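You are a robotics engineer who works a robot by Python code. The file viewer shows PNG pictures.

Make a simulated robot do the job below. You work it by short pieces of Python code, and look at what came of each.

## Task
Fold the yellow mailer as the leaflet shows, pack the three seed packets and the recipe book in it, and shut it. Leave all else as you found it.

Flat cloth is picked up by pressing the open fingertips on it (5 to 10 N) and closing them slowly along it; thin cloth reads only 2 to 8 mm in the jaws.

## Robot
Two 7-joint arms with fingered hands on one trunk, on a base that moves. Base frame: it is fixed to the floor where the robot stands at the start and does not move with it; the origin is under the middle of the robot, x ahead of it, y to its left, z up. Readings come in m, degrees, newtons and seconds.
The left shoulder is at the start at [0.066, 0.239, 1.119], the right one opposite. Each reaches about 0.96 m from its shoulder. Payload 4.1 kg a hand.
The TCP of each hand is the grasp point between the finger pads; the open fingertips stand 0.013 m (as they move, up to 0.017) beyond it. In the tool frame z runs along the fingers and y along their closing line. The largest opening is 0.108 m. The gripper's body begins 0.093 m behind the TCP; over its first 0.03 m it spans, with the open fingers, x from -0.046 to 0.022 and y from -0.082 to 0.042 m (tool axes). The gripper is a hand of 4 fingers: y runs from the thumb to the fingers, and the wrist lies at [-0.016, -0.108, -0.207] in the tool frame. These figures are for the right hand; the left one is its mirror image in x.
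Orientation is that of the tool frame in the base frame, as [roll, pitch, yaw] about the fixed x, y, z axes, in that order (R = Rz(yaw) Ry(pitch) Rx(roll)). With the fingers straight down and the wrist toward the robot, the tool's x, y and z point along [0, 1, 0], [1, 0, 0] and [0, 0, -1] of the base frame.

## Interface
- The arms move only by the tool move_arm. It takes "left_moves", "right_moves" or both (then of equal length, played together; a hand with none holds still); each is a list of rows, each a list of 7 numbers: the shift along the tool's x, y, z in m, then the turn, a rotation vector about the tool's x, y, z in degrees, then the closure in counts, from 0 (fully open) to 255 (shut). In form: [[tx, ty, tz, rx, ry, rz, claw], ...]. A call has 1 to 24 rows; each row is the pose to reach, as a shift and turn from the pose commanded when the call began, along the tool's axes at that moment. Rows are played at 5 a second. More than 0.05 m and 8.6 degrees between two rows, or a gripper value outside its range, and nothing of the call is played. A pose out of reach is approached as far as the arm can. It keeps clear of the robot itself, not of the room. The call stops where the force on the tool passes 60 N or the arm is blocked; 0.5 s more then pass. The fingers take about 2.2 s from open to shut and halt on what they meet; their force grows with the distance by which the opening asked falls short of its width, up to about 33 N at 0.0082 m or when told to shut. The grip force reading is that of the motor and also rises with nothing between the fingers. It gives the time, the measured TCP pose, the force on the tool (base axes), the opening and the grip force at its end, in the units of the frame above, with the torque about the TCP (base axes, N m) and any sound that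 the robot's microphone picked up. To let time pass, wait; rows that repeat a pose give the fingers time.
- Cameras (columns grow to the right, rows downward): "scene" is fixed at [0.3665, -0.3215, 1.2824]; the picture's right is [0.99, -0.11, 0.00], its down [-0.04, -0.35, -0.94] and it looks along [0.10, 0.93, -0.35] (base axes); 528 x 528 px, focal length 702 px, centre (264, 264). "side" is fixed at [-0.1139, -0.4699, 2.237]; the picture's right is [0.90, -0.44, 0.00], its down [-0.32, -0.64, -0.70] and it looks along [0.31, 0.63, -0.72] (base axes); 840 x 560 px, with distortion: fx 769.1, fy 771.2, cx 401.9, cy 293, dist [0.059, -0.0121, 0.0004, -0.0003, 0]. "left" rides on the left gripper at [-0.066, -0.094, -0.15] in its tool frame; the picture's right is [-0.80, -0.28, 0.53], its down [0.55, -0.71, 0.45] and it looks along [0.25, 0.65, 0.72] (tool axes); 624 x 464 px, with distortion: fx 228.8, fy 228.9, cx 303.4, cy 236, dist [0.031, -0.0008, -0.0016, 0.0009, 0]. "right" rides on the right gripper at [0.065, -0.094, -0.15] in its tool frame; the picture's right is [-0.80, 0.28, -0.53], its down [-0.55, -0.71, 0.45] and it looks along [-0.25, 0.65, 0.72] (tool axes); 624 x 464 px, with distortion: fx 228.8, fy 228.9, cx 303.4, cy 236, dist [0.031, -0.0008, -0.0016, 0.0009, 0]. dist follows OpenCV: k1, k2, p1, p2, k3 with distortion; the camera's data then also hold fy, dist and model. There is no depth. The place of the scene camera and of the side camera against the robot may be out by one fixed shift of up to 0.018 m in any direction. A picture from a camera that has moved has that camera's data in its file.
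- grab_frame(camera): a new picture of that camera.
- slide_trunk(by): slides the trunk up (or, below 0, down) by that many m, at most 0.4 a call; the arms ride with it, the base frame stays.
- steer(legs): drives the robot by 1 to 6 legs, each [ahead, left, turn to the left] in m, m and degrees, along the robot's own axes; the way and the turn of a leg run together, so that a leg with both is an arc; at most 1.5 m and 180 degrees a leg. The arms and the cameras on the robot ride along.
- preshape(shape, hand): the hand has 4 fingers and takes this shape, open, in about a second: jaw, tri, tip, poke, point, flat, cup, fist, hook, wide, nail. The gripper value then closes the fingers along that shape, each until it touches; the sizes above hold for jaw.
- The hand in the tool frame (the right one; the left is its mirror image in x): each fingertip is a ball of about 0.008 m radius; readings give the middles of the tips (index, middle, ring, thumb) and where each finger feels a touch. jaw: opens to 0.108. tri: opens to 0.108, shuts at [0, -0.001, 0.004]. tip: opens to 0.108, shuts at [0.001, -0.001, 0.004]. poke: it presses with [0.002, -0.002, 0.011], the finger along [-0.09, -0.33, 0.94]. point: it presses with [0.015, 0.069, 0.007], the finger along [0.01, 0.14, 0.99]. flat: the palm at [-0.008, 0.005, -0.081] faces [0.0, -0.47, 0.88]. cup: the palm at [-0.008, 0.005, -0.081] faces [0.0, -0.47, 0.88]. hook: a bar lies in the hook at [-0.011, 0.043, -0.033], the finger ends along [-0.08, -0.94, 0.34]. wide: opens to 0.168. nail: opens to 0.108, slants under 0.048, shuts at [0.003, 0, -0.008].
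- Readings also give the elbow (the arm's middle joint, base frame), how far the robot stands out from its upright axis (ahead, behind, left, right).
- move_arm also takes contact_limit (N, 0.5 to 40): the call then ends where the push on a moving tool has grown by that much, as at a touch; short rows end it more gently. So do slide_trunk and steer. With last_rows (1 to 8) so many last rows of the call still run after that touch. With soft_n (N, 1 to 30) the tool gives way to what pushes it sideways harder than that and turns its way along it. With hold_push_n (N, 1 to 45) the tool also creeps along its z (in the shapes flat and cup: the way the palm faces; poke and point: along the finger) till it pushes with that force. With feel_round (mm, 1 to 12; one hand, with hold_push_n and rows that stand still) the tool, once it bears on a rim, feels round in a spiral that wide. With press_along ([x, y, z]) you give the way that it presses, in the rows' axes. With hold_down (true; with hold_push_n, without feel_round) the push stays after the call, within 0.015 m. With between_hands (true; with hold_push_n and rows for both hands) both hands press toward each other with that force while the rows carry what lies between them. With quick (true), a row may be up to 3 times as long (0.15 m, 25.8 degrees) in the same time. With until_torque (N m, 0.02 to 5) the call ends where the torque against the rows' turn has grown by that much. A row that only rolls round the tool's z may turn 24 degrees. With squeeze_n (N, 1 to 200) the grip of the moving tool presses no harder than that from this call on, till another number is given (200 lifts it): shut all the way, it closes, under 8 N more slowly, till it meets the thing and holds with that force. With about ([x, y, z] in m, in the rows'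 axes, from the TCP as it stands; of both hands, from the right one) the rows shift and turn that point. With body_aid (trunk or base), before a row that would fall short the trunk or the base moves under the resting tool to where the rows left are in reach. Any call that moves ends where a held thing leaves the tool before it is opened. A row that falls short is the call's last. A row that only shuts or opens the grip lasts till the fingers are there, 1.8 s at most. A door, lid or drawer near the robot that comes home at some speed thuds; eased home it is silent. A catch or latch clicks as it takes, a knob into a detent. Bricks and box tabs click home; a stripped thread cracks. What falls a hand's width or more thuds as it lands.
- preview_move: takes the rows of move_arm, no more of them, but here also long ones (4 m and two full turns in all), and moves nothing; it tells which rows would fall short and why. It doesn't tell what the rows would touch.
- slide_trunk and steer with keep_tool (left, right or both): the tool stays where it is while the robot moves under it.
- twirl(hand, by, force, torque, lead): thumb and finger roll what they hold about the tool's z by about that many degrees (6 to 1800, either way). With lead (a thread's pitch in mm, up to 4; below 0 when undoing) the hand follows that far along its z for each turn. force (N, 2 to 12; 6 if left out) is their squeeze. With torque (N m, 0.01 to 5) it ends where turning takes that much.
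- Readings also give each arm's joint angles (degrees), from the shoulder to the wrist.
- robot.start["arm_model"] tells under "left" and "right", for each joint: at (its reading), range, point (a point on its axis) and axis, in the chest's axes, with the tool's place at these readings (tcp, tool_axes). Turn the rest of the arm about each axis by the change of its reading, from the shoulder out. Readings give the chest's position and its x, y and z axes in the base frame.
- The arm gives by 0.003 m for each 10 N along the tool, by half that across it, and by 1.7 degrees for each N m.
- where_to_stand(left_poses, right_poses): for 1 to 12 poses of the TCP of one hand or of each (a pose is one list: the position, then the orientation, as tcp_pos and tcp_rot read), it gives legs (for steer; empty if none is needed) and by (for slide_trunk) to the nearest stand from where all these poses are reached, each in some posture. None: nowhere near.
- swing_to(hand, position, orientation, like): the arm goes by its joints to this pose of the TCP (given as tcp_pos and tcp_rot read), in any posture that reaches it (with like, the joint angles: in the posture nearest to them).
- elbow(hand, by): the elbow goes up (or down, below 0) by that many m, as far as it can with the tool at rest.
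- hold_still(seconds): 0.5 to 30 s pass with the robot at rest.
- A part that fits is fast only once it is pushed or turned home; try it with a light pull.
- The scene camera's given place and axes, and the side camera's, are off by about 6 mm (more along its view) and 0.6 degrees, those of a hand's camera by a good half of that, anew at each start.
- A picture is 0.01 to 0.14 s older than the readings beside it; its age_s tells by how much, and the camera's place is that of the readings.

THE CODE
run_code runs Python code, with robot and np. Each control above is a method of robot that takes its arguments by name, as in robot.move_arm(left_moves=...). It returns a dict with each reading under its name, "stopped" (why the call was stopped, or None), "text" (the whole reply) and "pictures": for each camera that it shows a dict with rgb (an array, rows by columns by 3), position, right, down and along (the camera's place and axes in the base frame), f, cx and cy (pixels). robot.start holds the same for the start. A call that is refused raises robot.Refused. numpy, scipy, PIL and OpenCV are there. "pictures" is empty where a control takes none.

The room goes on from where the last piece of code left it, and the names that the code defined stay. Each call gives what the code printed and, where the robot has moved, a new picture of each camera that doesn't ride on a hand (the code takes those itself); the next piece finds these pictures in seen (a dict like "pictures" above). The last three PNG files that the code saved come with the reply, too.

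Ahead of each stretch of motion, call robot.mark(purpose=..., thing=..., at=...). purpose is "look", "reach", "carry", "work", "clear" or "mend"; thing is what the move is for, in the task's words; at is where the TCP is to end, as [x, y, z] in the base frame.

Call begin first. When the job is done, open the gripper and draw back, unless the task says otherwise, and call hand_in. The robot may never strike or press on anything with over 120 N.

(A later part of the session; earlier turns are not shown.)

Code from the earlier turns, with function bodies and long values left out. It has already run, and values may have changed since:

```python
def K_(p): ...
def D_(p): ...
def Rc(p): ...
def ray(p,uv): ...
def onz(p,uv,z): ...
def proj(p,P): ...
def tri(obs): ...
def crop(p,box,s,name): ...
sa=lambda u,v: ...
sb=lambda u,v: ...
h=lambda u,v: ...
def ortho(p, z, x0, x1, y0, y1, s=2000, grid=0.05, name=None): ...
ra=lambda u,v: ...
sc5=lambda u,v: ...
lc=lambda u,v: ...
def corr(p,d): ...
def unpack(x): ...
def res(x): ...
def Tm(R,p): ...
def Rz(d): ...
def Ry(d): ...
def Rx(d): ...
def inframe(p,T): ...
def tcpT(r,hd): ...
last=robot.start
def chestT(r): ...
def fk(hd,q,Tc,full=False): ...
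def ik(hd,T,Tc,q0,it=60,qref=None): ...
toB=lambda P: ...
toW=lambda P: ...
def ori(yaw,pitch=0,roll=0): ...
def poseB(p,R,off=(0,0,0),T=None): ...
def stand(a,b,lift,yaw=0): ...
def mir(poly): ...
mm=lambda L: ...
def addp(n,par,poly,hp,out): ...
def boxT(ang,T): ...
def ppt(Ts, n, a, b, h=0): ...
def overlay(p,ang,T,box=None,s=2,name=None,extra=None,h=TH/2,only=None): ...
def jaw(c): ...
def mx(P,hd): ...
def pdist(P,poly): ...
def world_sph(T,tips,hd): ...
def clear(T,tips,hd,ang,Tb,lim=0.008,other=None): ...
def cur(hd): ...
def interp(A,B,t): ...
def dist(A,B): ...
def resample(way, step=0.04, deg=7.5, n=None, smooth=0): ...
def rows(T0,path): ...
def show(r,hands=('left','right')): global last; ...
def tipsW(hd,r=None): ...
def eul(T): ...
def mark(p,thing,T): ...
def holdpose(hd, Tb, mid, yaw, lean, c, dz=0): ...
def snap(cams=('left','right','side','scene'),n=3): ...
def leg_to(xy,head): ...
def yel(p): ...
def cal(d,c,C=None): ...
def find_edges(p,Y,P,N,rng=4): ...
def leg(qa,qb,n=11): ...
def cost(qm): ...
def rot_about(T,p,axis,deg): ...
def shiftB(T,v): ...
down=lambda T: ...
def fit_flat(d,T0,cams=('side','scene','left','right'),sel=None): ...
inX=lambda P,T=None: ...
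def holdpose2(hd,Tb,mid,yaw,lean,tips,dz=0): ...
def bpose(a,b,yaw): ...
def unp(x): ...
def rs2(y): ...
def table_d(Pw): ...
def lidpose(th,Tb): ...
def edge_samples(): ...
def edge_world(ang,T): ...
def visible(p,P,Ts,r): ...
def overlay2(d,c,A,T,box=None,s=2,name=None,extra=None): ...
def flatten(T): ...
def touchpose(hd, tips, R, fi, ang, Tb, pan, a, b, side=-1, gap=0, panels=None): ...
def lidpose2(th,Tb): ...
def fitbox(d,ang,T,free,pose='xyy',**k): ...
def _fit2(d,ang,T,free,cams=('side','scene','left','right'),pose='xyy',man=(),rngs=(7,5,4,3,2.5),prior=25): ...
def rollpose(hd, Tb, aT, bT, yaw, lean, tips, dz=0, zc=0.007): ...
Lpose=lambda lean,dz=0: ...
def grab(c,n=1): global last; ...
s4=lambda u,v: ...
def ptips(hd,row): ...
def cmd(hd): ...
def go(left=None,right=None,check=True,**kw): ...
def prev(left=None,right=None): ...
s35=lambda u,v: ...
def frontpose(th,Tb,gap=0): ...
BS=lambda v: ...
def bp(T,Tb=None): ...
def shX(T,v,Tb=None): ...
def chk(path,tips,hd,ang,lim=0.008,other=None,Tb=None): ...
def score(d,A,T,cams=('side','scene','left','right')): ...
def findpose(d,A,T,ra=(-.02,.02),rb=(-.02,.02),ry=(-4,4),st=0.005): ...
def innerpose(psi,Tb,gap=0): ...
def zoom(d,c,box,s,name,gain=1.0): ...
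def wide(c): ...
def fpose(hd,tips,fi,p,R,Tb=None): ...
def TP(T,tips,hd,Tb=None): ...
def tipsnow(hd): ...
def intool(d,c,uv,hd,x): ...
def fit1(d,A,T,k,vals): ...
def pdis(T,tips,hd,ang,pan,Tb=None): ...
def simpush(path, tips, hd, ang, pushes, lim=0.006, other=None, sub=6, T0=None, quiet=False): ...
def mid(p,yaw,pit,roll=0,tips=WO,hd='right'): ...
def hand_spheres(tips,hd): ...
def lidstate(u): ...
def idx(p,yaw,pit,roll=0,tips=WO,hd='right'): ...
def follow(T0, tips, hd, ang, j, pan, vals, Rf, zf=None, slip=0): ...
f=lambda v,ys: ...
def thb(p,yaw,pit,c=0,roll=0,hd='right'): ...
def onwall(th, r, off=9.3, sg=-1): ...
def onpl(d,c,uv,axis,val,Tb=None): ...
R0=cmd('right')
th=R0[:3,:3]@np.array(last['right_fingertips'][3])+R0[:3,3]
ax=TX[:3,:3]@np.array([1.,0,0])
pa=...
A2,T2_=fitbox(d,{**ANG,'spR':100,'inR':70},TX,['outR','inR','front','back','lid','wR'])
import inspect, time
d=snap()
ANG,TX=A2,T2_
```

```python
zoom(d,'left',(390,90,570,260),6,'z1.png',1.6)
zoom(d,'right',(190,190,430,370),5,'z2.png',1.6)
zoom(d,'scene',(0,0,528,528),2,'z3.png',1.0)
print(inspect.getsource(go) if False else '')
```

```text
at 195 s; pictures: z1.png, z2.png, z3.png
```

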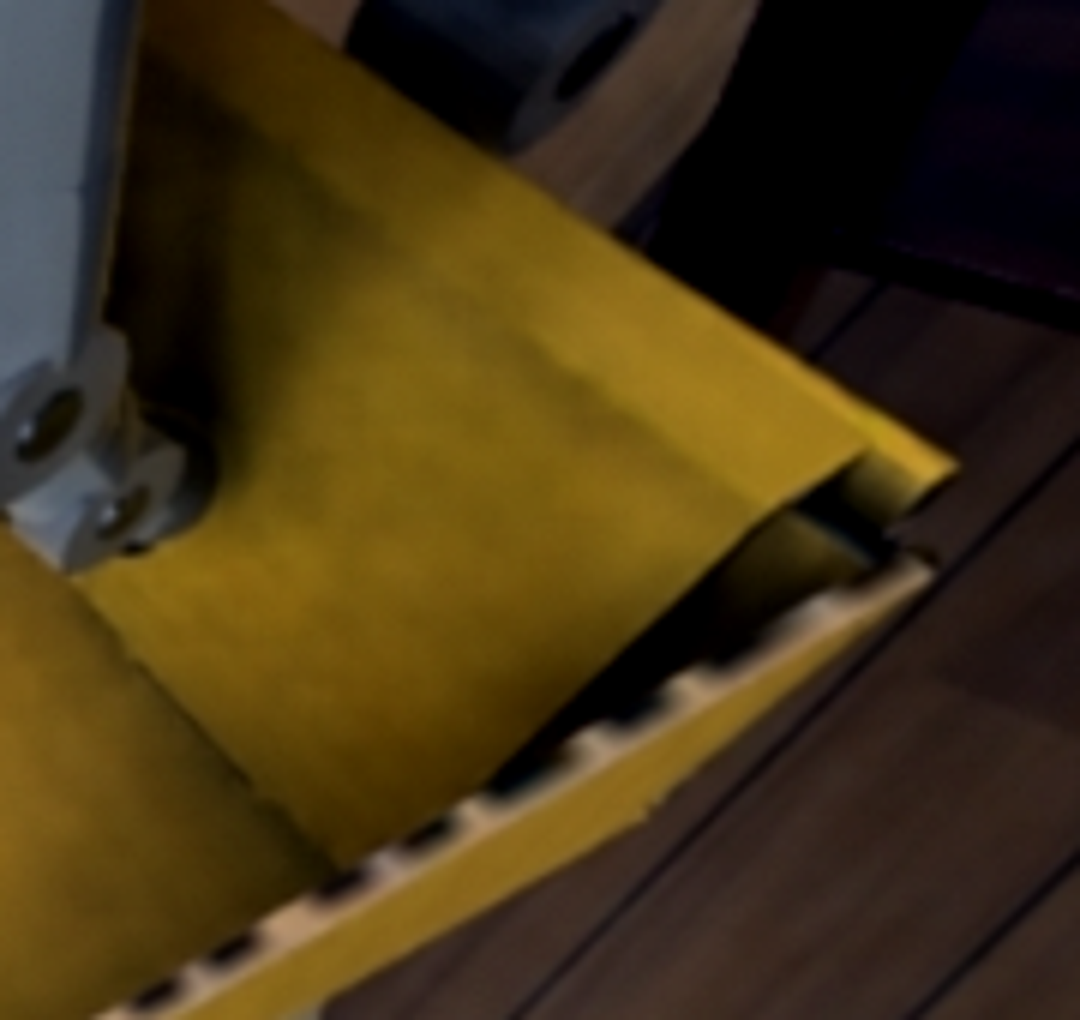

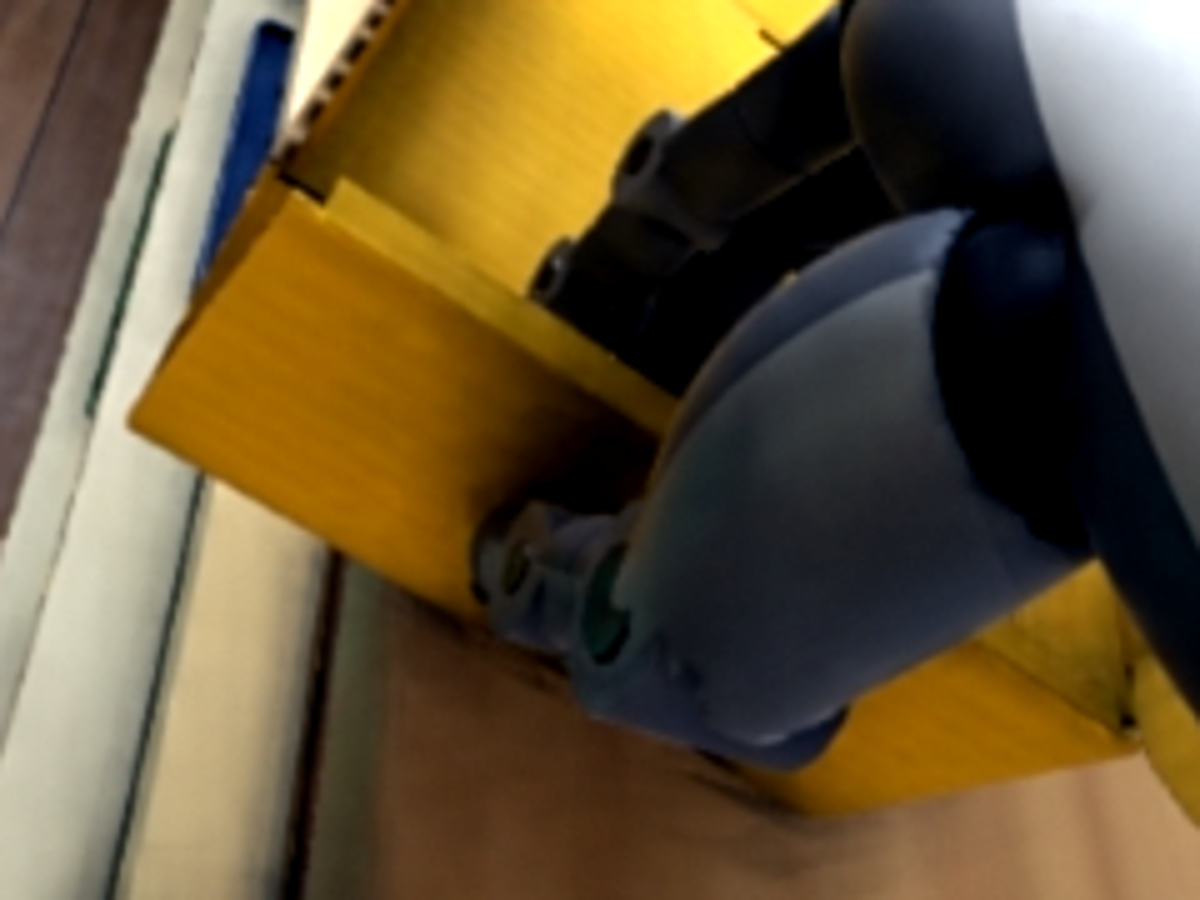

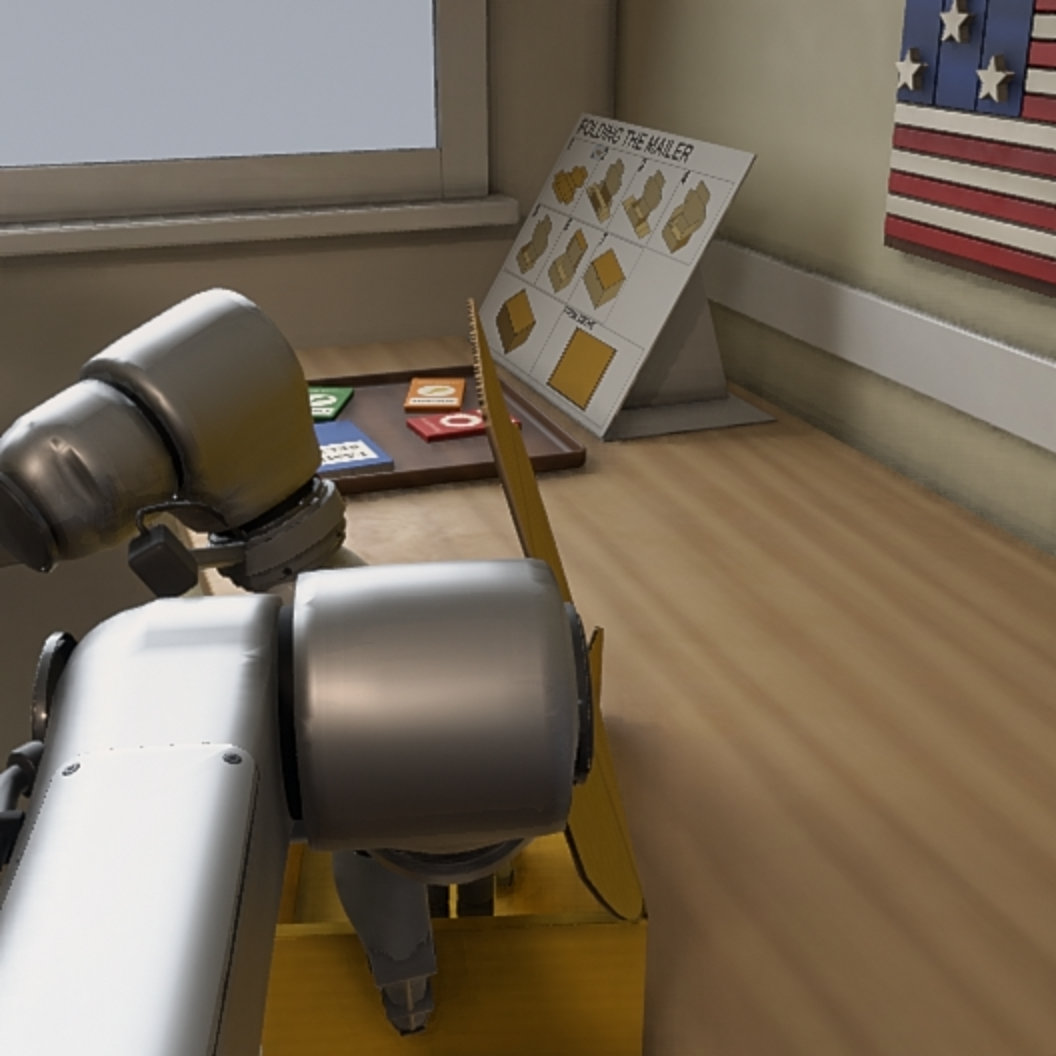

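```python
np.set_printoptions(precision=1,suppress=True,linewidth=180)
print([k for k in last.keys()])
print(last['text'][:3000])
for hd in ['left','right']:
    print(hd, bp(cmd(hd)), bp(cur(hd)))
    print(tipsnow(hd)*1000)
    print(TP(cur(hd),tipsnow(hd),hd))
for c in [0,60,100,130,160,190,220,255]: print(c, (jaw(c)*1000).round(1).tolist())
```

```text
array([[0.4, 0.2, 0.9],
       [0.4, 0.1, 0.9],
       [0.4, 0.1, 0.9],
       [0.4, 0.1, 0.9]]), array([[ 0.,  0.,  0.],
       [-0.,  0.,  0.],
       [-0.,  0., -0.],
       [ 0., -0.,  0.]]), array([[0.4, 0.2, 0.9],
       [0.4, 0.1, 0.9],
       [0.4, 0.1, 0.9],
       [0.4, 0.1, 0.9]]), array([[ 0.,  0.,  0.],
       [-0.,  0.,  0.],
       [-0.,  0., -0.],
       [ 0., -0.,  0.]]), array([[0.4, 0.2, 0.9],
       [0.4, 0.1, 0.9],
       [0.4, 0.1, 0.9],
       [0.4, 0.1, 0.9]]), array([[ 0.,  0.,  0.],
       [-0.,  0.,  0.],
       [-0.,  0., -0.],
       [ 0., -0.,  0.]]), array([[0.4, 0.2, 0.9],
       [0.4, 0.1, 0.9],
       [0.4, 0.1, 0.9],
       [0.4, 0.1, 0.9]]), array([[ 0.,  0.,  0.],
       [-0.,  0.,  0.],
       [-0.,  0., -0.],
       [ 0., -0.,  0.]]), array([[0.4, 0.2, 0.9],
       [0.4, 0.1, 0.9],
       [0.4, 0.1, 0.9],
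       [0.4, 0.1, 0.9]]), array([[ 0.,  0.,  0.],
       [-0.,  0.,  0.],
       [-0.,  0., -0.],
       [ 0., -0.,  0.]]), array([[0.4, 0.2, 0.9],
       [0.4, 0.1, 0.9],
       [0.4, 0.1, 0.9],
       [0.4, 0.1, 0.9]]), array([[ 0.,  0.,  0.],
       [-0.,  0.,  0.],
       [-0.,  0., -0.],
       [ 0., -0.,  0.]]), array([[0.4, 0.2, 0.9],
       [0.4, 0.1, 0.9],
       [0.4, 0.1, 0.9],
       [0.4, 0.1, 0.9]]), array([[ 0.,  0.,  0.],
       [-0.,  0.,  0.],
       [-0.,  0., -0.],
       [ 0., -0.,  0.]]), array([[0.4, 0.2, 0.9],
       [0.4, 0.1, 0.9],
       [0.4, 0.1, 0.9],
       [0.4, 0.1, 0.9]]), array([[ 0.,  0.,  0.],
       [-0.,  0.,  0.],
       [-0.,  0., -0.],
       [ 0., -0.,  0.]]), array([[0.4, 0.2, 0.9],
       [0.4, 0.1, 0.9],
       [0.4, 0.1, 0.9],
       [0.4, 0.1, 0.9]]), array([[ 0.,  0.,  0.],
       [-0.,  0.,  0.],
       [-0.,  0., -0.],
       [ 0., -0.,  0.]]), array([[0.4, 0.2, 0.9],
       [0.4, 0.1, 0.9],
       [0.4, 0.1, 0.9],
       [0.4, 0.1, 0.9]]), array([[ 0.,  0.,  0.],
       [-0.,  0.,  0.],
       [-0.,  0., -0.],
       [ 0., -0.,  0.]]), array([[0.4, 0.2, 0.9],
       [0.4, 0.1, 0.9],
       [0.4, 0.1, 0.9],
       [0.4, 0.1, 0.9]]), array([[ 0.,  0.,  0.],
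       [-0.,  0.,  0.],
       [-0.,  0., -0.],
       [ 0., -0.,  0.]]), array([[0.4, 0.2, 0.9],
       [0.4, 0.1, 0.9],
       [0.4, 0.1, 0.9],
       [0.4, 0.1, 0.9]]), array([[ 0.,  0.,  0.],
       [-0.,  0.,  0.],
       [-0.,  0., -0.],
       [ 0., -0.,  0.]]), array([[0.4, 0.2, 0.9],
       [0.4, 0.1, 0.9],
       [0.4, 0.1, 0.9],
       [0.4, 0.1, 0.9]]), array([[ 0.,  0.,  0.],
       [-0.,  0.,  0.],
       [-0.,  0., -0.],
       [ 0., -0.,  0.]]), array([[0.4, 0.2, 0.9],
       [0.4, 0.1, 0.9],
       [0.4, 0.1, 0.9],
       [0.4, 0.1, 0.9]]), array([[ 0.,  0.,  0.],
       [-0.,  0.,  0.],
       [-0.,  0., -0.],
       [ 0., -0.,  0.]]), array([[0.4, 0.2, 0.9],
       [0.4, 0.1, 0.9],
       [0.4, 0.1, 0.9],
       [0.4, 0.1, 0.9]]), array([[ 0.,  0.,  0.],
       [-0.,  0.,  0.],
       [-0.,  0., -0.],
       [ 0., -0.,  0.]]), array([[0.4, 0.2, 0.9],
       [0.4, 0.1, 0.9],
       [0.4, 0.1, 0.9],
       [0.4, 0.1, 0.9]]), array([[ 0.,  0.,  0.],
       [-0.,  0.,  0.],
       [-0.,  0., -0.],
       [ 0., -0.,  0.]]), array([[0.4, 0.2, 0.9],
       [0.4, 0.1, 0.9],
       [0.4, 0.1, 0.9],
       [0.4, 0.1, 0.9]]), array([[ 0.,  0.,  0.],
       [-0.,  0.,  0.],
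       [-0.,  0., -0.],
       [ 0., -0.,  0.]]), array([[0.4, 0.2, 0.9],
       [0.4, 0.1, 0.9],
       [0.4, 0.1, 0.9],
       [0.4, 0.1, 0.9]]), array([[ 0.,  0.,  0.],
       [-0.,  0.,  0.],
       [-0.,  0., -0.],
       [ 0., -0.,  0.]]), array([[0.4, 0.2, 0.9],
       [0.4, 0.1, 0.9],
       [0.4, 0.1, 0.9],
       [0.4, 0.1, 0.9]]), array([[ 0.,  0.,  0.],
       [-0.,  0.,  0.],
       [-0.,  0., -0.],
       [ 0., -0.,  0.]]), array([[0.4, 0.2, 0.9],
       [0.4, 0.1, 0.9],
       [0.4, 0.1, 0.9],
       [0.4, 0.1, 0.9]]), array([[ 0.,  0.,  0.],
       [-0.,  0.,  0.],
       [-0.,  0., -0.],
       [ 0., -0.,  0.]]), array([[0.4, 0.2, 0.9],
       [0.4, 0.1, 0.9],
       [0.4, 0.1, 0.9],
       [0.4, 0.1, 0.9]]), array([[ 0.,  0.,  0.],
       [-0.,  0.,  0.],
       [-0.,  0., -0.],
       [ 0., -0.,  0.]]), array([[0.4, 0.2, 0.9],
       [0.4, 0.1, 0.9],
       [0.4, 0.1, 0.9],
       [0.4, 0.1, 0.9]]), array([[ 0.,  0.,  0.],
       [-0.,  0.,  0.],
       [-0.,  0., -0.],
       [ 0., -0.,  0.]]), array([[0.4, 0.2, 0.9],
       [0.4, 0.1, 0.9],
       [0.4, 0.1, 0.9],
       [0.4, 0.1, 0.9]]), array([[ 0.,  0.,  0.],
       [-0.,  0.,  0.],
       [-0.,  0., -0.],
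       [ 0., -0.,  0.]]), array([[0.4, 0.2, 0.9],
       [0.4, 0.1, 0.9],
       [0.4, 0.1, 0.9],
       [0.4, 0.1, 0.9]]), array([[ 0.,  0.,  0.],
       [-0.,  0.,  0.],
       [-0.,  0., -0.],
       [ 0., -0.,  0.]]), array([[0.4, 0.2, 0.9],
       [0.4, 0.1, 0.9],
       [0.4, 0.1, 0.9],
       [0.4, 0.1, 0.9]]), array([[ 0.,  0.,  0.],
       [-0.,  0.,  0.],
       [-0.,  0., -0.],
       [ 0., -0.,  0.]]), array([[0.4, 0.2, 0.9],
       [0.4, 0.1, 0.9],
       [0.4, 0.1, 0.9],
       [0.4, 0.1, 0.9]]), array([[ 0.,  0.,  0.],
       [-0.,  0.,  0.],
       [-0.,  0., -0.],
       [ 0., -0.,  0.]]), array([[0.4, 0.2, 0.9],
       [0.4, 0.1, 0.9],
       [0.4, 0.1, 0.9],
       [0.4, 0.1, 0.9]]), array([[ 0.,  0.,  0.],
       [-0.,  0.,  0.],
       [-0.,  0., -0.],
       [ 0., -0.,  0.]]), array([[0.4, 0.2, 0.9],
       [0.4, 0.1, 0.9],
       [0.4, 0.1, 0.9],
       [0.4, 0.1, 0.9]]), array([[ 0.,  0.,  0.],
       [-0.,  0.,  0.],
       [-0.,  0., -0.],
       [ 0., -0.,  0.]]), array([[0.4, 0.2, 0.9],
       [0.4, 0.1, 0.9],
       [0.4, 0.1, 0.9],
       [0.4, 0.1, 0.9]]), array([[ 0.,  0.,  0.],
       [-0.,  0.,  0.],
       [-0.,  0., -0.],
       [ 0., -0.,  0.]]), array([[0.4, 0.2, 0.9],
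       [0.4, 0.1, 0.9],
       [0.4, 0.1, 0.9],
       [0.4, 0.1, 0.9]]), array([[ 0.,  0.,  0.],
       [-0.,  0.,  0.],
       [-0.,  0., -0.],
       [ 0., -0.,  0.]]), array([[0.4, 0.2, 0.9],
       [0.4, 0.1, 0.9],
       [0.4, 0.1, 0.9],
       [0.4, 0.1, 0.9]]), array([[ 0.,  0.,  0.],
       [-0.,  0.,  0.],
       [-0.,  0., -0.],
       [ 0., -0.,  0.]]), array([[0.4, 0.2, 0.9],
       [0.4, 0.1, 0.9],
       [0.4, 0.1, 0.9],
       [0.4, 0.1, 0.9]]), array([[ 0.,  0.,  0.],
       [-0.,  0.,  0.],
       [-0.,  0., -0.],
       [ 0., -0.,  0.]]), array([[0.4, 0.2, 0.9],
       [0.4, 0.1, 0.9],
       [0.4, 0.1, 0.9],
       [0.4, 0.1, 0.9]]), array([[ 0.,  0.,  0.],
       [-0.,  0.,  0.],
       [-0.,  0., -0.],
       [ 0., -0.,  0.]]), array([[0.4, 0.2, 0.9],
       [0.4, 0.1, 0.9],
       [0.4, 0.1, 0.9],
       [0.4, 0.1, 0.9]]), array([[ 0.,  0.,  0.],
       [-0.,  0.,  0.],
       [-0.,  0., -0.],
       [ 0., -0.,  0.]]), array([[0.4, 0.2, 0.9],
       [0.4, 0.1, 0.9],
       [0.4, 0.1, 0.9],
       [0.4, 0.1, 0.9]]), array([[ 0.,  0.,  0.],
       [-0.,  0.,  0.],
       [-0.,  0., -0.],
       [ 0., -0.,  0.]]), array([[0.4, 0.2, 0.9],
       [0.4, 0.1, 0.9],
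       [0.4, 0.1, 0.9],
       [0.4, 0.1, 0.9]]), array([[ 0.,  0.,  0.],
       [-0.,  0.,  0.],
       [-0.,  0., -0.],
       [ 0., -0.,  0.]]), array([[0.4, 0.2, 0.9],
       [0.4, 0.1, 0.9],
       [0.4, 0.1, 0.9],
       [0.4, 0.1, 0.9]]))
[[[-26.0, -94.0, 38.0], [-9.0, -94.0, 40.0], [9.0, -95.0, 42.0], [-19.0, -123.0, 39.0]], [[-383.0, 108.0, -827.0], [-400.0, 107.0, -829.0], [-418.0, 106.0, -831.0], [-389.0, 78.0, -830.0]]]
0 [[9.0, 61.0, 4.0], [-10.0, 62.0, 4.0], [-28.0, 62.0, 0.0], [-7.0, -61.0, 2.0]]
60 [[9.0, 48.5, 4.0], [-10.0, 49.3, 4.0], [-28.0, 49.3, 0.0], [-5.1, -48.8, 2.2]]
100 [[9.0, 40.2, 4.0], [-10.0, 40.8, 4.0], [-28.0, 40.8, 0.0], [-3.9, -40.6, 2.4]]
130 [[9.0, 34.0, 4.0], [-10.0, 34.5, 4.0], [-28.0, 34.5, 0.0], [-2.9, -34.5, 2.5]]
160 [[9.0, 27.7, 4.0], [-10.0, 28.1, 4.0], [-28.0, 28.1, 0.0], [-2.0, -28.4, 2.6]]
190 [[9.0, 21.5, 4.0], [-10.0, 21.8, 4.0], [-28.0, 21.8, 0.0], [-1.0, -22.3, 2.7]]
220 [[9.0, 15.3, 4.0], [-10.0, 15.4, 4.0], [-28.0, 15.4, 0.0], [-0.1, -16.1, 2.9]]
255 [[9.0, 8.0, 4.0], [-10.0, 8.0, 4.0], [-28.0, 8.0, 0.0], [1.0, -9.0, 3.0]]
at 195 s; pictures: scene, side
```

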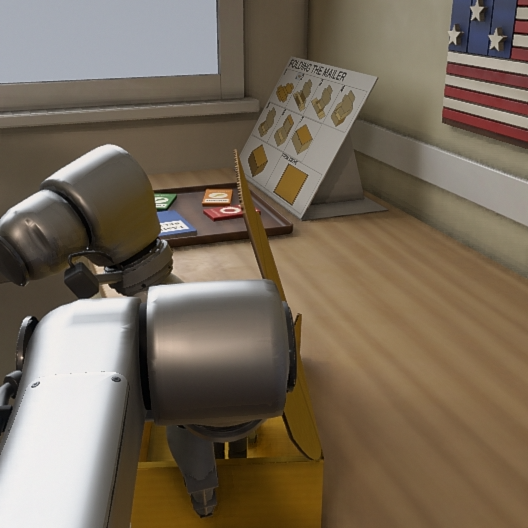

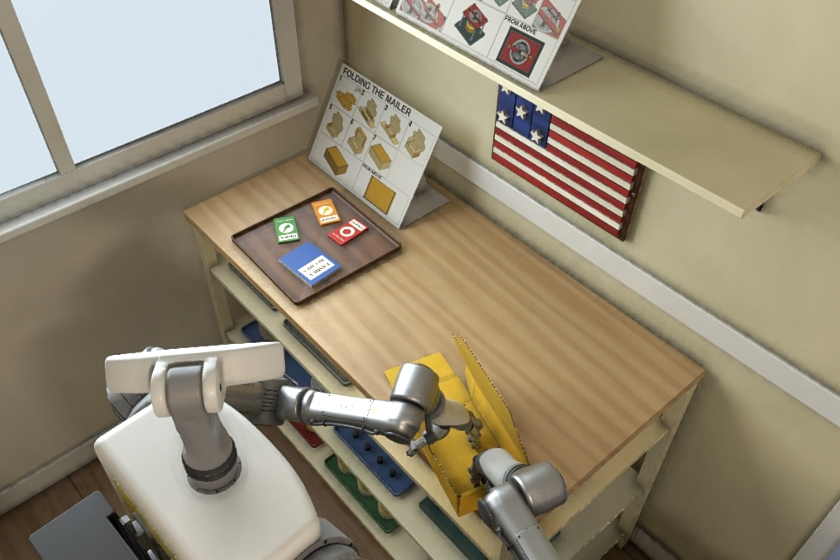

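```python
print([k for k in last.keys()])
for hd in ['left','right']:
    print(hd, bp(cmd(hd)), bp(cur(hd)))
    W,Tt=tipsnow(hd)
    print(Tt*1000)
    print(inX(W))
print(last['text'][:2500])
```

```text
['stopped', 'text', 't', 'left_tcp_pos', 'left_tcp_rot', 'left_wrist_force', 'left_mean force', 'left_still pressing with', 'left_torque', 'left_width', 'left_grasp_force', 'left_shape', 'left_fingertips', 'left_touch', 'left_joint angles', 'left_elbow', 'right_tcp_pos', 'right_tcp_rot', 'right_wrist_force', 'right_mean force', 'right_torque', 'right_width', 'right_grasp_force', 'right_shape', 'right_fingertips', 'right_touch', 'right_joint angles', 'right_elbow', "right joints allow a turn about the tool's z of", 'trunk travel left (down, up)', 'robot x, y, heading', 'stands out', 'chest position', 'chest axes', 'stops so far', 'pictures']
left ([-48.0, 18.0, 14.0], 'yaw/pitch/roll', [-1.0, -16.0, 0.0]) ([-47.0, 19.0, 23.0], 'yaw/pitch/roll', [-1.0, -13.0, 1.0])
[[417. 251. 839.]
 [418. 270. 838.]
 [421. 287. 843.]
 [281. 277. 880.]]
[[-0.4 -0.2 -0.8]
 [-0.4 -0.2 -0.8]
 [-0.4 -0.2 -0.8]
 [-0.4 -0.3 -0.8]]
right ([-18.0, -112.0, 41.0], 'yaw/pitch/roll', [90.0, 5.0, 0.0]) ([-18.0, -111.0, 40.0], 'yaw/pitch/roll', [90.0, 4.0, 0.0])
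[[365. 151. 881.]
 [382. 150. 883.]
 [400. 148. 885.]
 [371. 121. 882.]]
[[-0.4 -0.2 -0.8]
 [-0.4 -0.2 -0.8]
 [-0.4 -0.2 -0.8]
 [-0.4 -0.3 -0.8]]
t: 194.8
left_tcp_pos: [0.3493, 0.2651, 0.8661]
left_tcp_rot: [-167.0, -0.6, 86.2]
left_wrist_force: [-3.8, -0.9, 21.3]
left_mean force: [-4.85, -0.47, 20.44]
left_still pressing with: 21
left_torque: [0.08, -1.41, -0.02]
left_width: 0.1267
left_grasp_force: 0.0
left_shape: wide
left_fingertips: [[-0.0082, 0.0728, -0.0023], [0.0099, 0.072, -0.0016], [0.0274, 0.0723, -0.006], [0.0072, -0.0711, -0.0037]]
left_touch: [-, [0.0086, 0.0739, 0.0068], -, -]
left_joint angles: [31.3, 18.3, -50.2, 114.1, 20.6, -97.8, 44.7]
left_elbow: [0.0466, 0.4795, 0.9642]
right_tcp_pos: [0.3728, 0.1344, 0.8829]
right_tcp_rot: [175.6, 0.0, 177.6]
right_wrist_force: [1.3, 2.1, -0.6]
right_mean force: [0.46, 2.09, -0.29]
right_torque: [-0.16, 0.06, 0.14]
right_width: 0.0209
right_grasp_force: 33.3
right_shape: jaw
right_fingertips: [[0.0078, 0.0174, 0.0041], [-0.0094, 0.0169, 0.0023], [-0.0264, 0.0158, 0.0003], [0.0007, -0.0133, 0.0012]]
right_touch: [[0.0079, 0.0116, 0.0059], [-0.009, 0.0127, 0.0037], [-0.0267, 0.0104, 0.0017], [0.0005, -0.0083, 0.0002]]
right_joint angles: [37.3, 55.4, -59.8, 125.4, 57.4, -47.7, 1.8]
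right_elbow: [0.2875, -0.3207, 1.1041]
right joints allow a turn about the tool's z of: [90.0, -160.0]
trunk travel left (down, up): [-0.774, 0.166]
robot x, y, heading: [-0.1423, 0.0892, 17.6]
stands out: [0.621, 0.289, 0.387, 0.589]
chest position: [-0.1414, 0.0879, 1.2681]
chest axes: [[0.9544, 0.2986, -0.0012], [-0.2986, 0.9544, 0.0005], [0.0013, -0.0001, 1.0]]
stops so far: 1, the hardest at 62 N
at 195 s; pictures: scene, side
```

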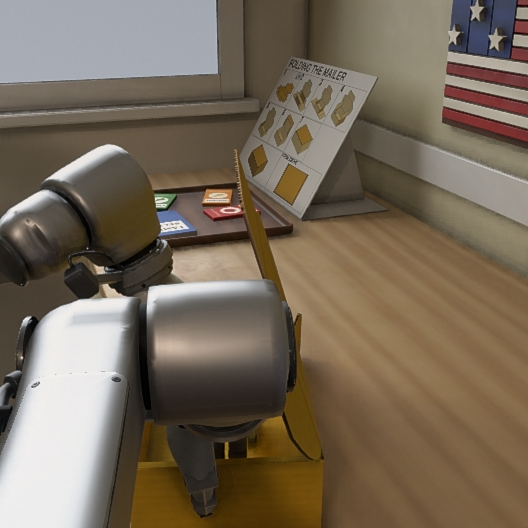

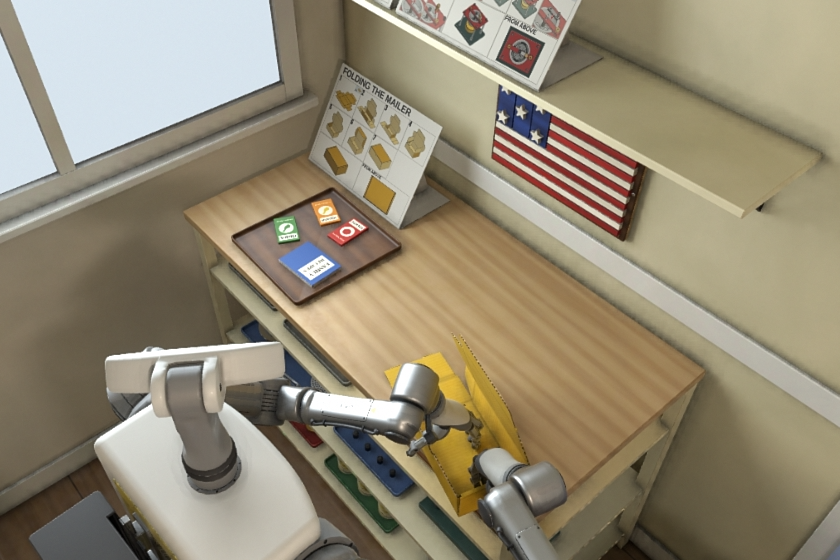

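```python
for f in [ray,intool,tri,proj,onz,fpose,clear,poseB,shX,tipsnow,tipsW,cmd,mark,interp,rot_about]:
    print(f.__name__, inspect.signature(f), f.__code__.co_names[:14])
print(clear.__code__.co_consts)
print(type(d), d.keys(), d['right'].keys())
zoom(d,'right',(260,150,480,370),5,'z1.png',1.0)
zoom(d,'left',(290,0,600,200),4,'z2.png',1.0)
```

```text
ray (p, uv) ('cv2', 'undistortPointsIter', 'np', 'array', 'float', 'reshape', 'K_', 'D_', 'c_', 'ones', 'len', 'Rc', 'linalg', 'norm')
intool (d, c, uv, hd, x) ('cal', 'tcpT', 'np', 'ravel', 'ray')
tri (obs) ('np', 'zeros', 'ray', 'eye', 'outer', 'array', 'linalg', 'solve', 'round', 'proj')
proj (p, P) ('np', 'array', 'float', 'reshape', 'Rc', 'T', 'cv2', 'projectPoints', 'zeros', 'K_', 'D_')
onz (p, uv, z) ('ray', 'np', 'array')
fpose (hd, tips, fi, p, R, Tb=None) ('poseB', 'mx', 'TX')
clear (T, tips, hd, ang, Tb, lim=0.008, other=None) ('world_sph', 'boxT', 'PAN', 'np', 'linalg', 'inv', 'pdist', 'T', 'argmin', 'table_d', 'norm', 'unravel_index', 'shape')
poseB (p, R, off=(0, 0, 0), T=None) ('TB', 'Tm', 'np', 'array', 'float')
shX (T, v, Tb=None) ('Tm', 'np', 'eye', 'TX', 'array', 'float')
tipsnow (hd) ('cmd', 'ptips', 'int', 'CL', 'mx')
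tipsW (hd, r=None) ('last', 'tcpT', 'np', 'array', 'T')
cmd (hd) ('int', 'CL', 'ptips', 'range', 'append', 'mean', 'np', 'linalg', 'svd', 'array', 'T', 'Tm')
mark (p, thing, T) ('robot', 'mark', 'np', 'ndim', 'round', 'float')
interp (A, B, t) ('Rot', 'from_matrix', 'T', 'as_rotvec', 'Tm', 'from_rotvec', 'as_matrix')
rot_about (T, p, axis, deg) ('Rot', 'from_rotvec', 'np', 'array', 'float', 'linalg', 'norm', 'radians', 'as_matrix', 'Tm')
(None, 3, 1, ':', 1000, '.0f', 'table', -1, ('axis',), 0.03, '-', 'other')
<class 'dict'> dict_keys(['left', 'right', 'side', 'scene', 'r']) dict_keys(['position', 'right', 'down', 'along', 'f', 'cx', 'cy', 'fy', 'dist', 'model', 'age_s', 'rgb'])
at 195 s; pictures: z1.png, z2.png
```

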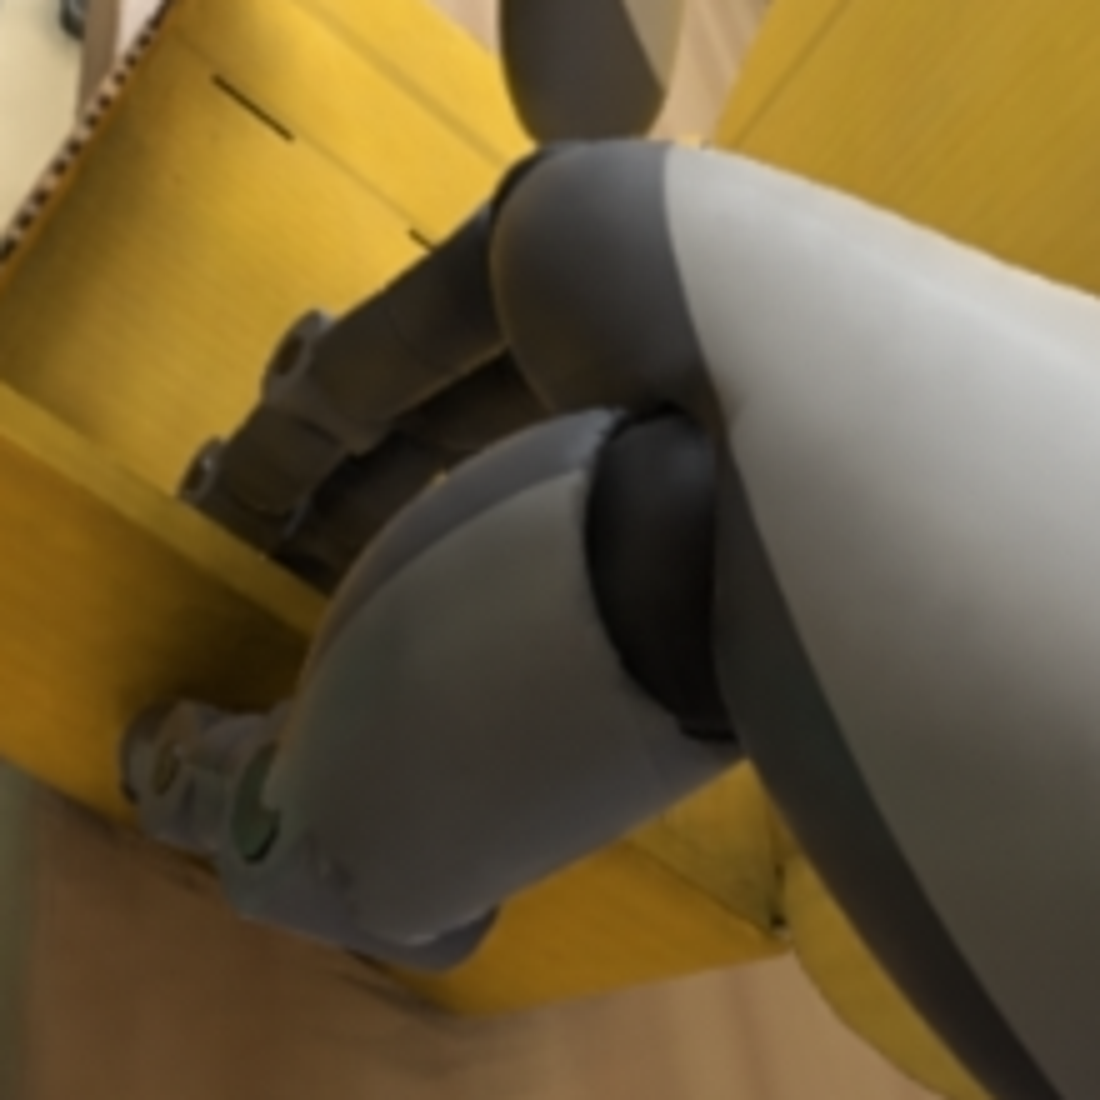

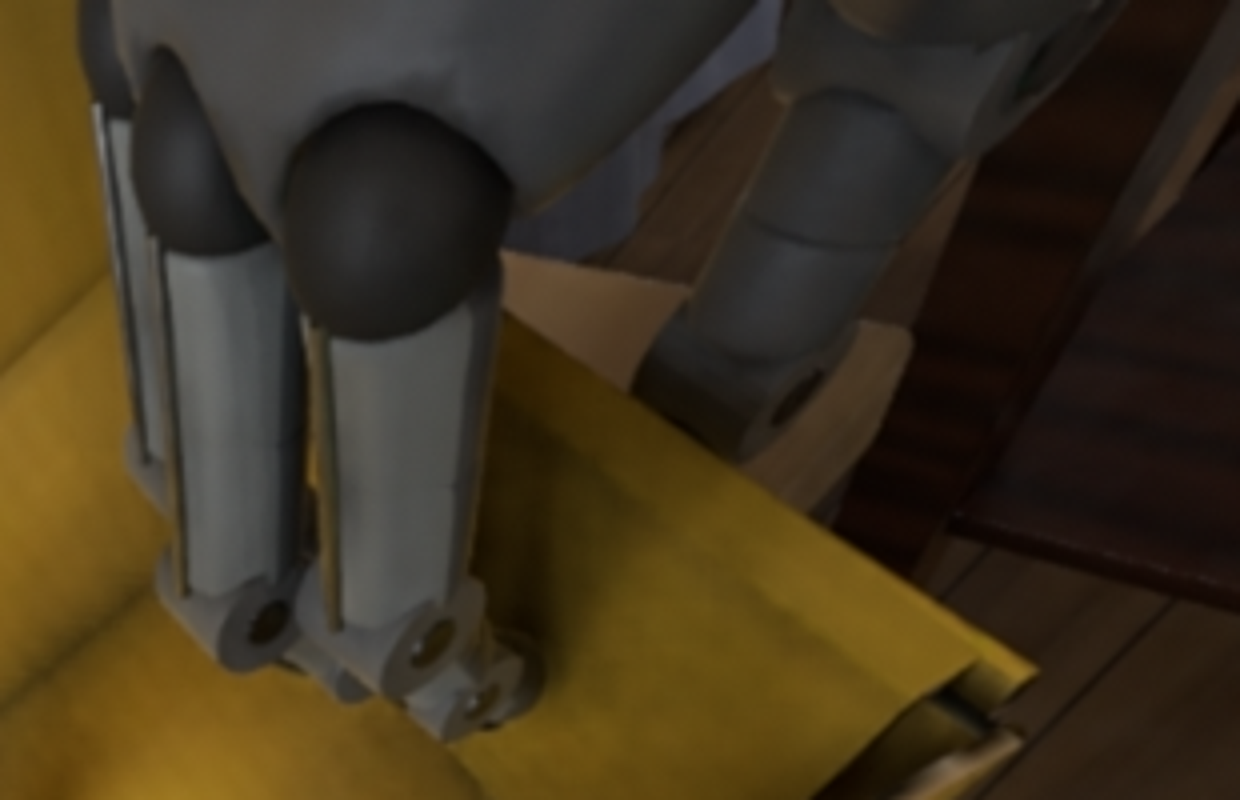

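```python
pr,pl=cal(d,'right') if False else None,None
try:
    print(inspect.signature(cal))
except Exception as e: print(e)
PR=cal(d,'right'); PL=cal(d,'left')
Tc=cur('right'); Ti=np.linalg.inv(Tc)
def t2(a,b):
    out=tri([(PR,a),(PL,b)])
    P=np.array(out[0] if isinstance(out,tuple) else out)
    return ((Ti[:3,:3]@P+Ti[:3,3])*1000).round(1), out[1:] if isinstance(out,tuple) else None
print('thumb MCP',t2((311,311),(551,15)))
print('thumb IP',t2((292.6,304.4),(488.7,100)))
print('idx PIP',t2((318,221),(398,161)))
print('idx DIP',t2((300,244),(410.7,175.7)))
# silhouette of thenar on planes x=0, 10
for uv in [(290,700),(310,640),(345,575),(400,510),(470,460),(540,422),(610,408)]:
    u=(260+uv[0]/5,150+uv[1]/5)
    print(uv,[ (np.array(intool(d,'right',u,'right',x))).round(4) .tolist() for x in (0.0,0.01)])
```

```text
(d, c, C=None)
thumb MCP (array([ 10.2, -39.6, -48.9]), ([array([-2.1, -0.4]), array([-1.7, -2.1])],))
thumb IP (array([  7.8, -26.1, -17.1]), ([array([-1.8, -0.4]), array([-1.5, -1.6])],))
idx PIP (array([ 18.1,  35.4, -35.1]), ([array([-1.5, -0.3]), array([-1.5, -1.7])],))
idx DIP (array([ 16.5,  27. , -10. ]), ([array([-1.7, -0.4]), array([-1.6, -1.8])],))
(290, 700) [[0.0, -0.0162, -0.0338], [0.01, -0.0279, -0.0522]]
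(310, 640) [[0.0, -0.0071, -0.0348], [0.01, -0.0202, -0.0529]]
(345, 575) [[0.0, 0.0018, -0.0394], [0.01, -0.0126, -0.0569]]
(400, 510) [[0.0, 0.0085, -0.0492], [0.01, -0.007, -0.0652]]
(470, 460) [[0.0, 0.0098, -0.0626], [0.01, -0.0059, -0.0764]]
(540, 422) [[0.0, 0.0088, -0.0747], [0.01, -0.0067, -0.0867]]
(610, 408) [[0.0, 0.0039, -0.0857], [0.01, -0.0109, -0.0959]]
at 195 s; pictures: none, as the robot has not moved
```

```python
ANG=dict(A2); ANG.update(spR=112,inR=50.5); TX=T2_
def fmid(p,yaw,pit,c,hd='right'):
    return fpose(hd,jaw(c),1,np.array(p)/1000,ori(yaw,pit,0))
for pit in (5,-8,-12,-15,-18):
    T=fmid((-9,-79,11),90,pit,140)
    print(pit,bp(T),clear(T,jaw(140),'right',ANG,TX,0.012,other=(cmd('left'),wide(61),'left')) if False else clear(T,jaw(140),'right',ANG,TX,0.015))
print('now',clear(cur('right'),jaw(215),'right',ANG,TX,0.015))
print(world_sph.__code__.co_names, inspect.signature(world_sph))
S=world_sph(cur('right'),jaw(215),'right')
print(type(S), len(S))
try:
    for s in S: print(np.array(s).shape)
except Exception as e: print(e)
```

```text
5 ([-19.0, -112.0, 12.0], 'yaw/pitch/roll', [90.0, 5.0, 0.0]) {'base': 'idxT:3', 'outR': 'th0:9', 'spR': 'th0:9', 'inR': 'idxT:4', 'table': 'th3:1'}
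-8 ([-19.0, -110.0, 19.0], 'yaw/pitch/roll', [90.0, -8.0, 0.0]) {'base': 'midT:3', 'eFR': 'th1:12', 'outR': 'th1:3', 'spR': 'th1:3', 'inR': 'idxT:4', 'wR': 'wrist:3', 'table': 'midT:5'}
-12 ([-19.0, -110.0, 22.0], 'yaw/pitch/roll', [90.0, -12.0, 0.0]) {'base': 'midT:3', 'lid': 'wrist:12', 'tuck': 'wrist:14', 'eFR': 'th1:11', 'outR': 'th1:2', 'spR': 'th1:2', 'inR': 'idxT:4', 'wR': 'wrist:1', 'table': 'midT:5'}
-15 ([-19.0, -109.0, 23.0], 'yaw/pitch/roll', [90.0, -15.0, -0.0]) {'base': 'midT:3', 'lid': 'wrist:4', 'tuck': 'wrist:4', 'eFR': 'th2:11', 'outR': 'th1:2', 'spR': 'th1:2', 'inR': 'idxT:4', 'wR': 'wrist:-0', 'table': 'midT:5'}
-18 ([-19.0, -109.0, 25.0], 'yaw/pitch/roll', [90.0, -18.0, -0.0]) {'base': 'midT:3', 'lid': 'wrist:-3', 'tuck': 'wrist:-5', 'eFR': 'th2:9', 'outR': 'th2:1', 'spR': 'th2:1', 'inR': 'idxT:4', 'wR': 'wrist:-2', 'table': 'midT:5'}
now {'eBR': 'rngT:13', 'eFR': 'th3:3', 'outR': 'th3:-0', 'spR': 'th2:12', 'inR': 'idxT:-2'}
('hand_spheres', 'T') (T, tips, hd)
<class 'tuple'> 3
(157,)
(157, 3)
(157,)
at 195 s; pictures: none, as the robot has not moved
```

```python
T0=cmd('right')
way=[(T0,255),(fmid((-10,-87,40),90,4,180),180),(fmid((-15,-83,27),90,-5,165),165),(fmid((-21,-80.5,11),90,-15,150),150)]
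path=[(T0,180),(way[1][0],180)]+resample(way[1:],0.008,4)
for T,c in path: print(bp(T),round(c),clear(T,jaw(c),'right',ANG,TX,0.005))
print(prev(right=path))
```

```text
([-18.0, -112.0, 41.0], 'yaw/pitch/roll', [90.0, 5.0, 0.0]) 180 {'inR': 'idxT:5'}
([-20.0, -111.0, 42.0], 'yaw/pitch/roll', [90.0, 4.0, 0.0]) 180 {}
([-22.0, -110.0, 39.0], 'yaw/pitch/roll', [90.0, 0.0, 0.0]) 174 {}
([-24.0, -110.0, 35.0], 'yaw/pitch/roll', [90.0, -4.0, 0.0]) 167 {}
([-26.0, -109.0, 31.0], 'yaw/pitch/roll', [90.0, -7.0, 0.0]) 161 {'inR': 'idxT:5'}
([-29.0, -109.0, 27.0], 'yaw/pitch/roll', [90.0, -11.0, 0.0]) 156 {'inR': 'idxT:4'}
([-31.0, -109.0, 23.0], 'yaw/pitch/roll', [90.0, -15.0, -0.0]) 150 {'base': 'midT:3', 'outR': 'th1:1', 'spR': 'th1:1', 'inR': 'idxT:2'}
every row is in reach
True
at 195 s; pictures: scene, side
```

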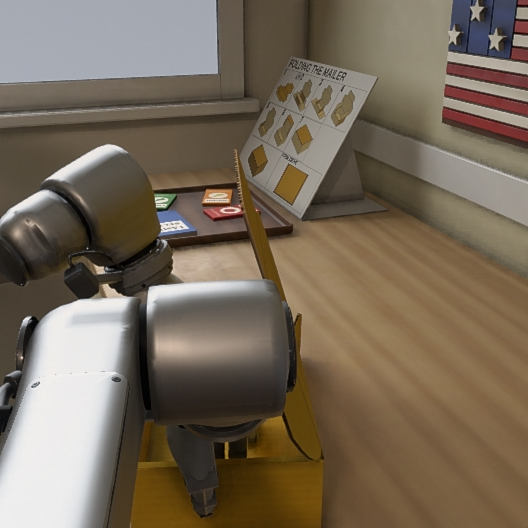

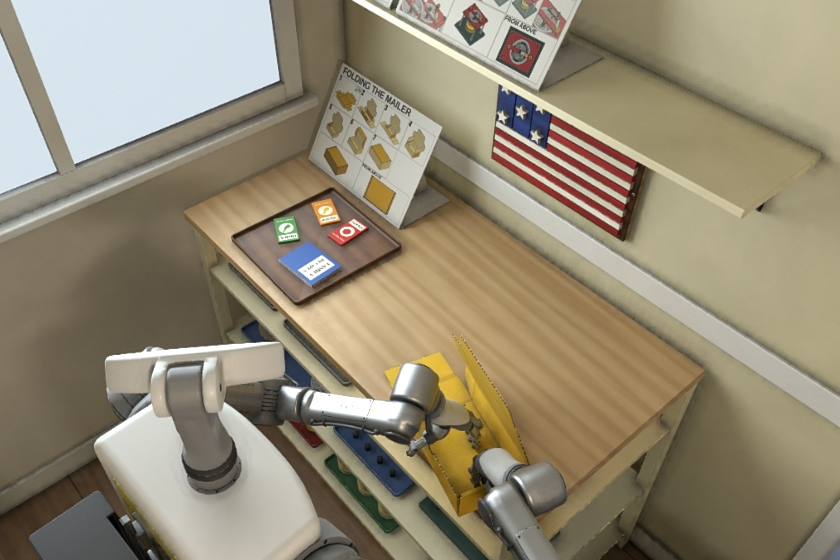

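```python
mark('mend','right inner wall: grip at its foot',path[-1][0])
r=go(right=path,contact_limit=15)
show(last)
print(bp(cur('right')), last['right_fingertips'])
time.sleep(0.8); d=snap()
zoom(d,'left',(290,0,600,260),4,'z1.png',1.0)
zoom(d,'right',(150,120,480,400),4,'z2.png',1.0)
```

```text
t 197.5 stopped: None {'left_still pressing with': 21, "right joints allow a turn about the tool's z of": [70.0, -120.0], 'stops so far': '1, the hardest at 62 N'}
  left B [-149.6  -80.1   23.3] F [-4.3 -0.1 20.9] M [-0.3 -1.4 -0. ] w 0.1267 g 0.0 q [ 31  18 -50 114  21 -98  45] elb [-0.4  0.2  0.1] {'left_touch': [None, [0.0095, 0.0759, 0.0073], None, None]}
  right B [-176.7 -204.8   24.2] F [-0.  -0.1 -0.2] M [ 0.  0. -0.] w 0.0443 g 0.0 q [ 47  48 -67 123  56 -68  11] elb [-0.3 -0.6  0.3] {}
t 197.5 stopped: None {'left_still pressing with': 21, "right joints allow a turn about the tool's z of": [70.0, -120.0], 'stops so far': '1, the hardest at 62 N'}
  left B [-149.6  -80.1   23.3] F [-4.3 -0.1 20.9] M [-0.3 -1.4 -0. ] w 0.1267 g 0.0 q [ 31  18 -50 114  21 -98  45] elb [-0.4  0.2  0.1] {'left_touch': [None, [0.0095, 0.0759, 0.0073], None, None]}
  right B [-176.7 -204.8   24.2] F [-0.  -0.1 -0.2] M [ 0.  0. -0.] w 0.0443 g 0.0 q [ 47  48 -67 123  56 -68  11] elb [-0.3 -0.6  0.3] {}
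([-31.0, -108.0, 24.0], 'yaw/pitch/roll', [90.0, -15.0, 0.0]) [[0.0087, 0.0305, 0.0035], [-0.009, 0.0312, 0.0036], [-0.0276, 0.0296, 0.0001], [-0.0021, -0.03, 0.0034]]
at 198 s; pictures: scene, side, z1.png, z2.png
```

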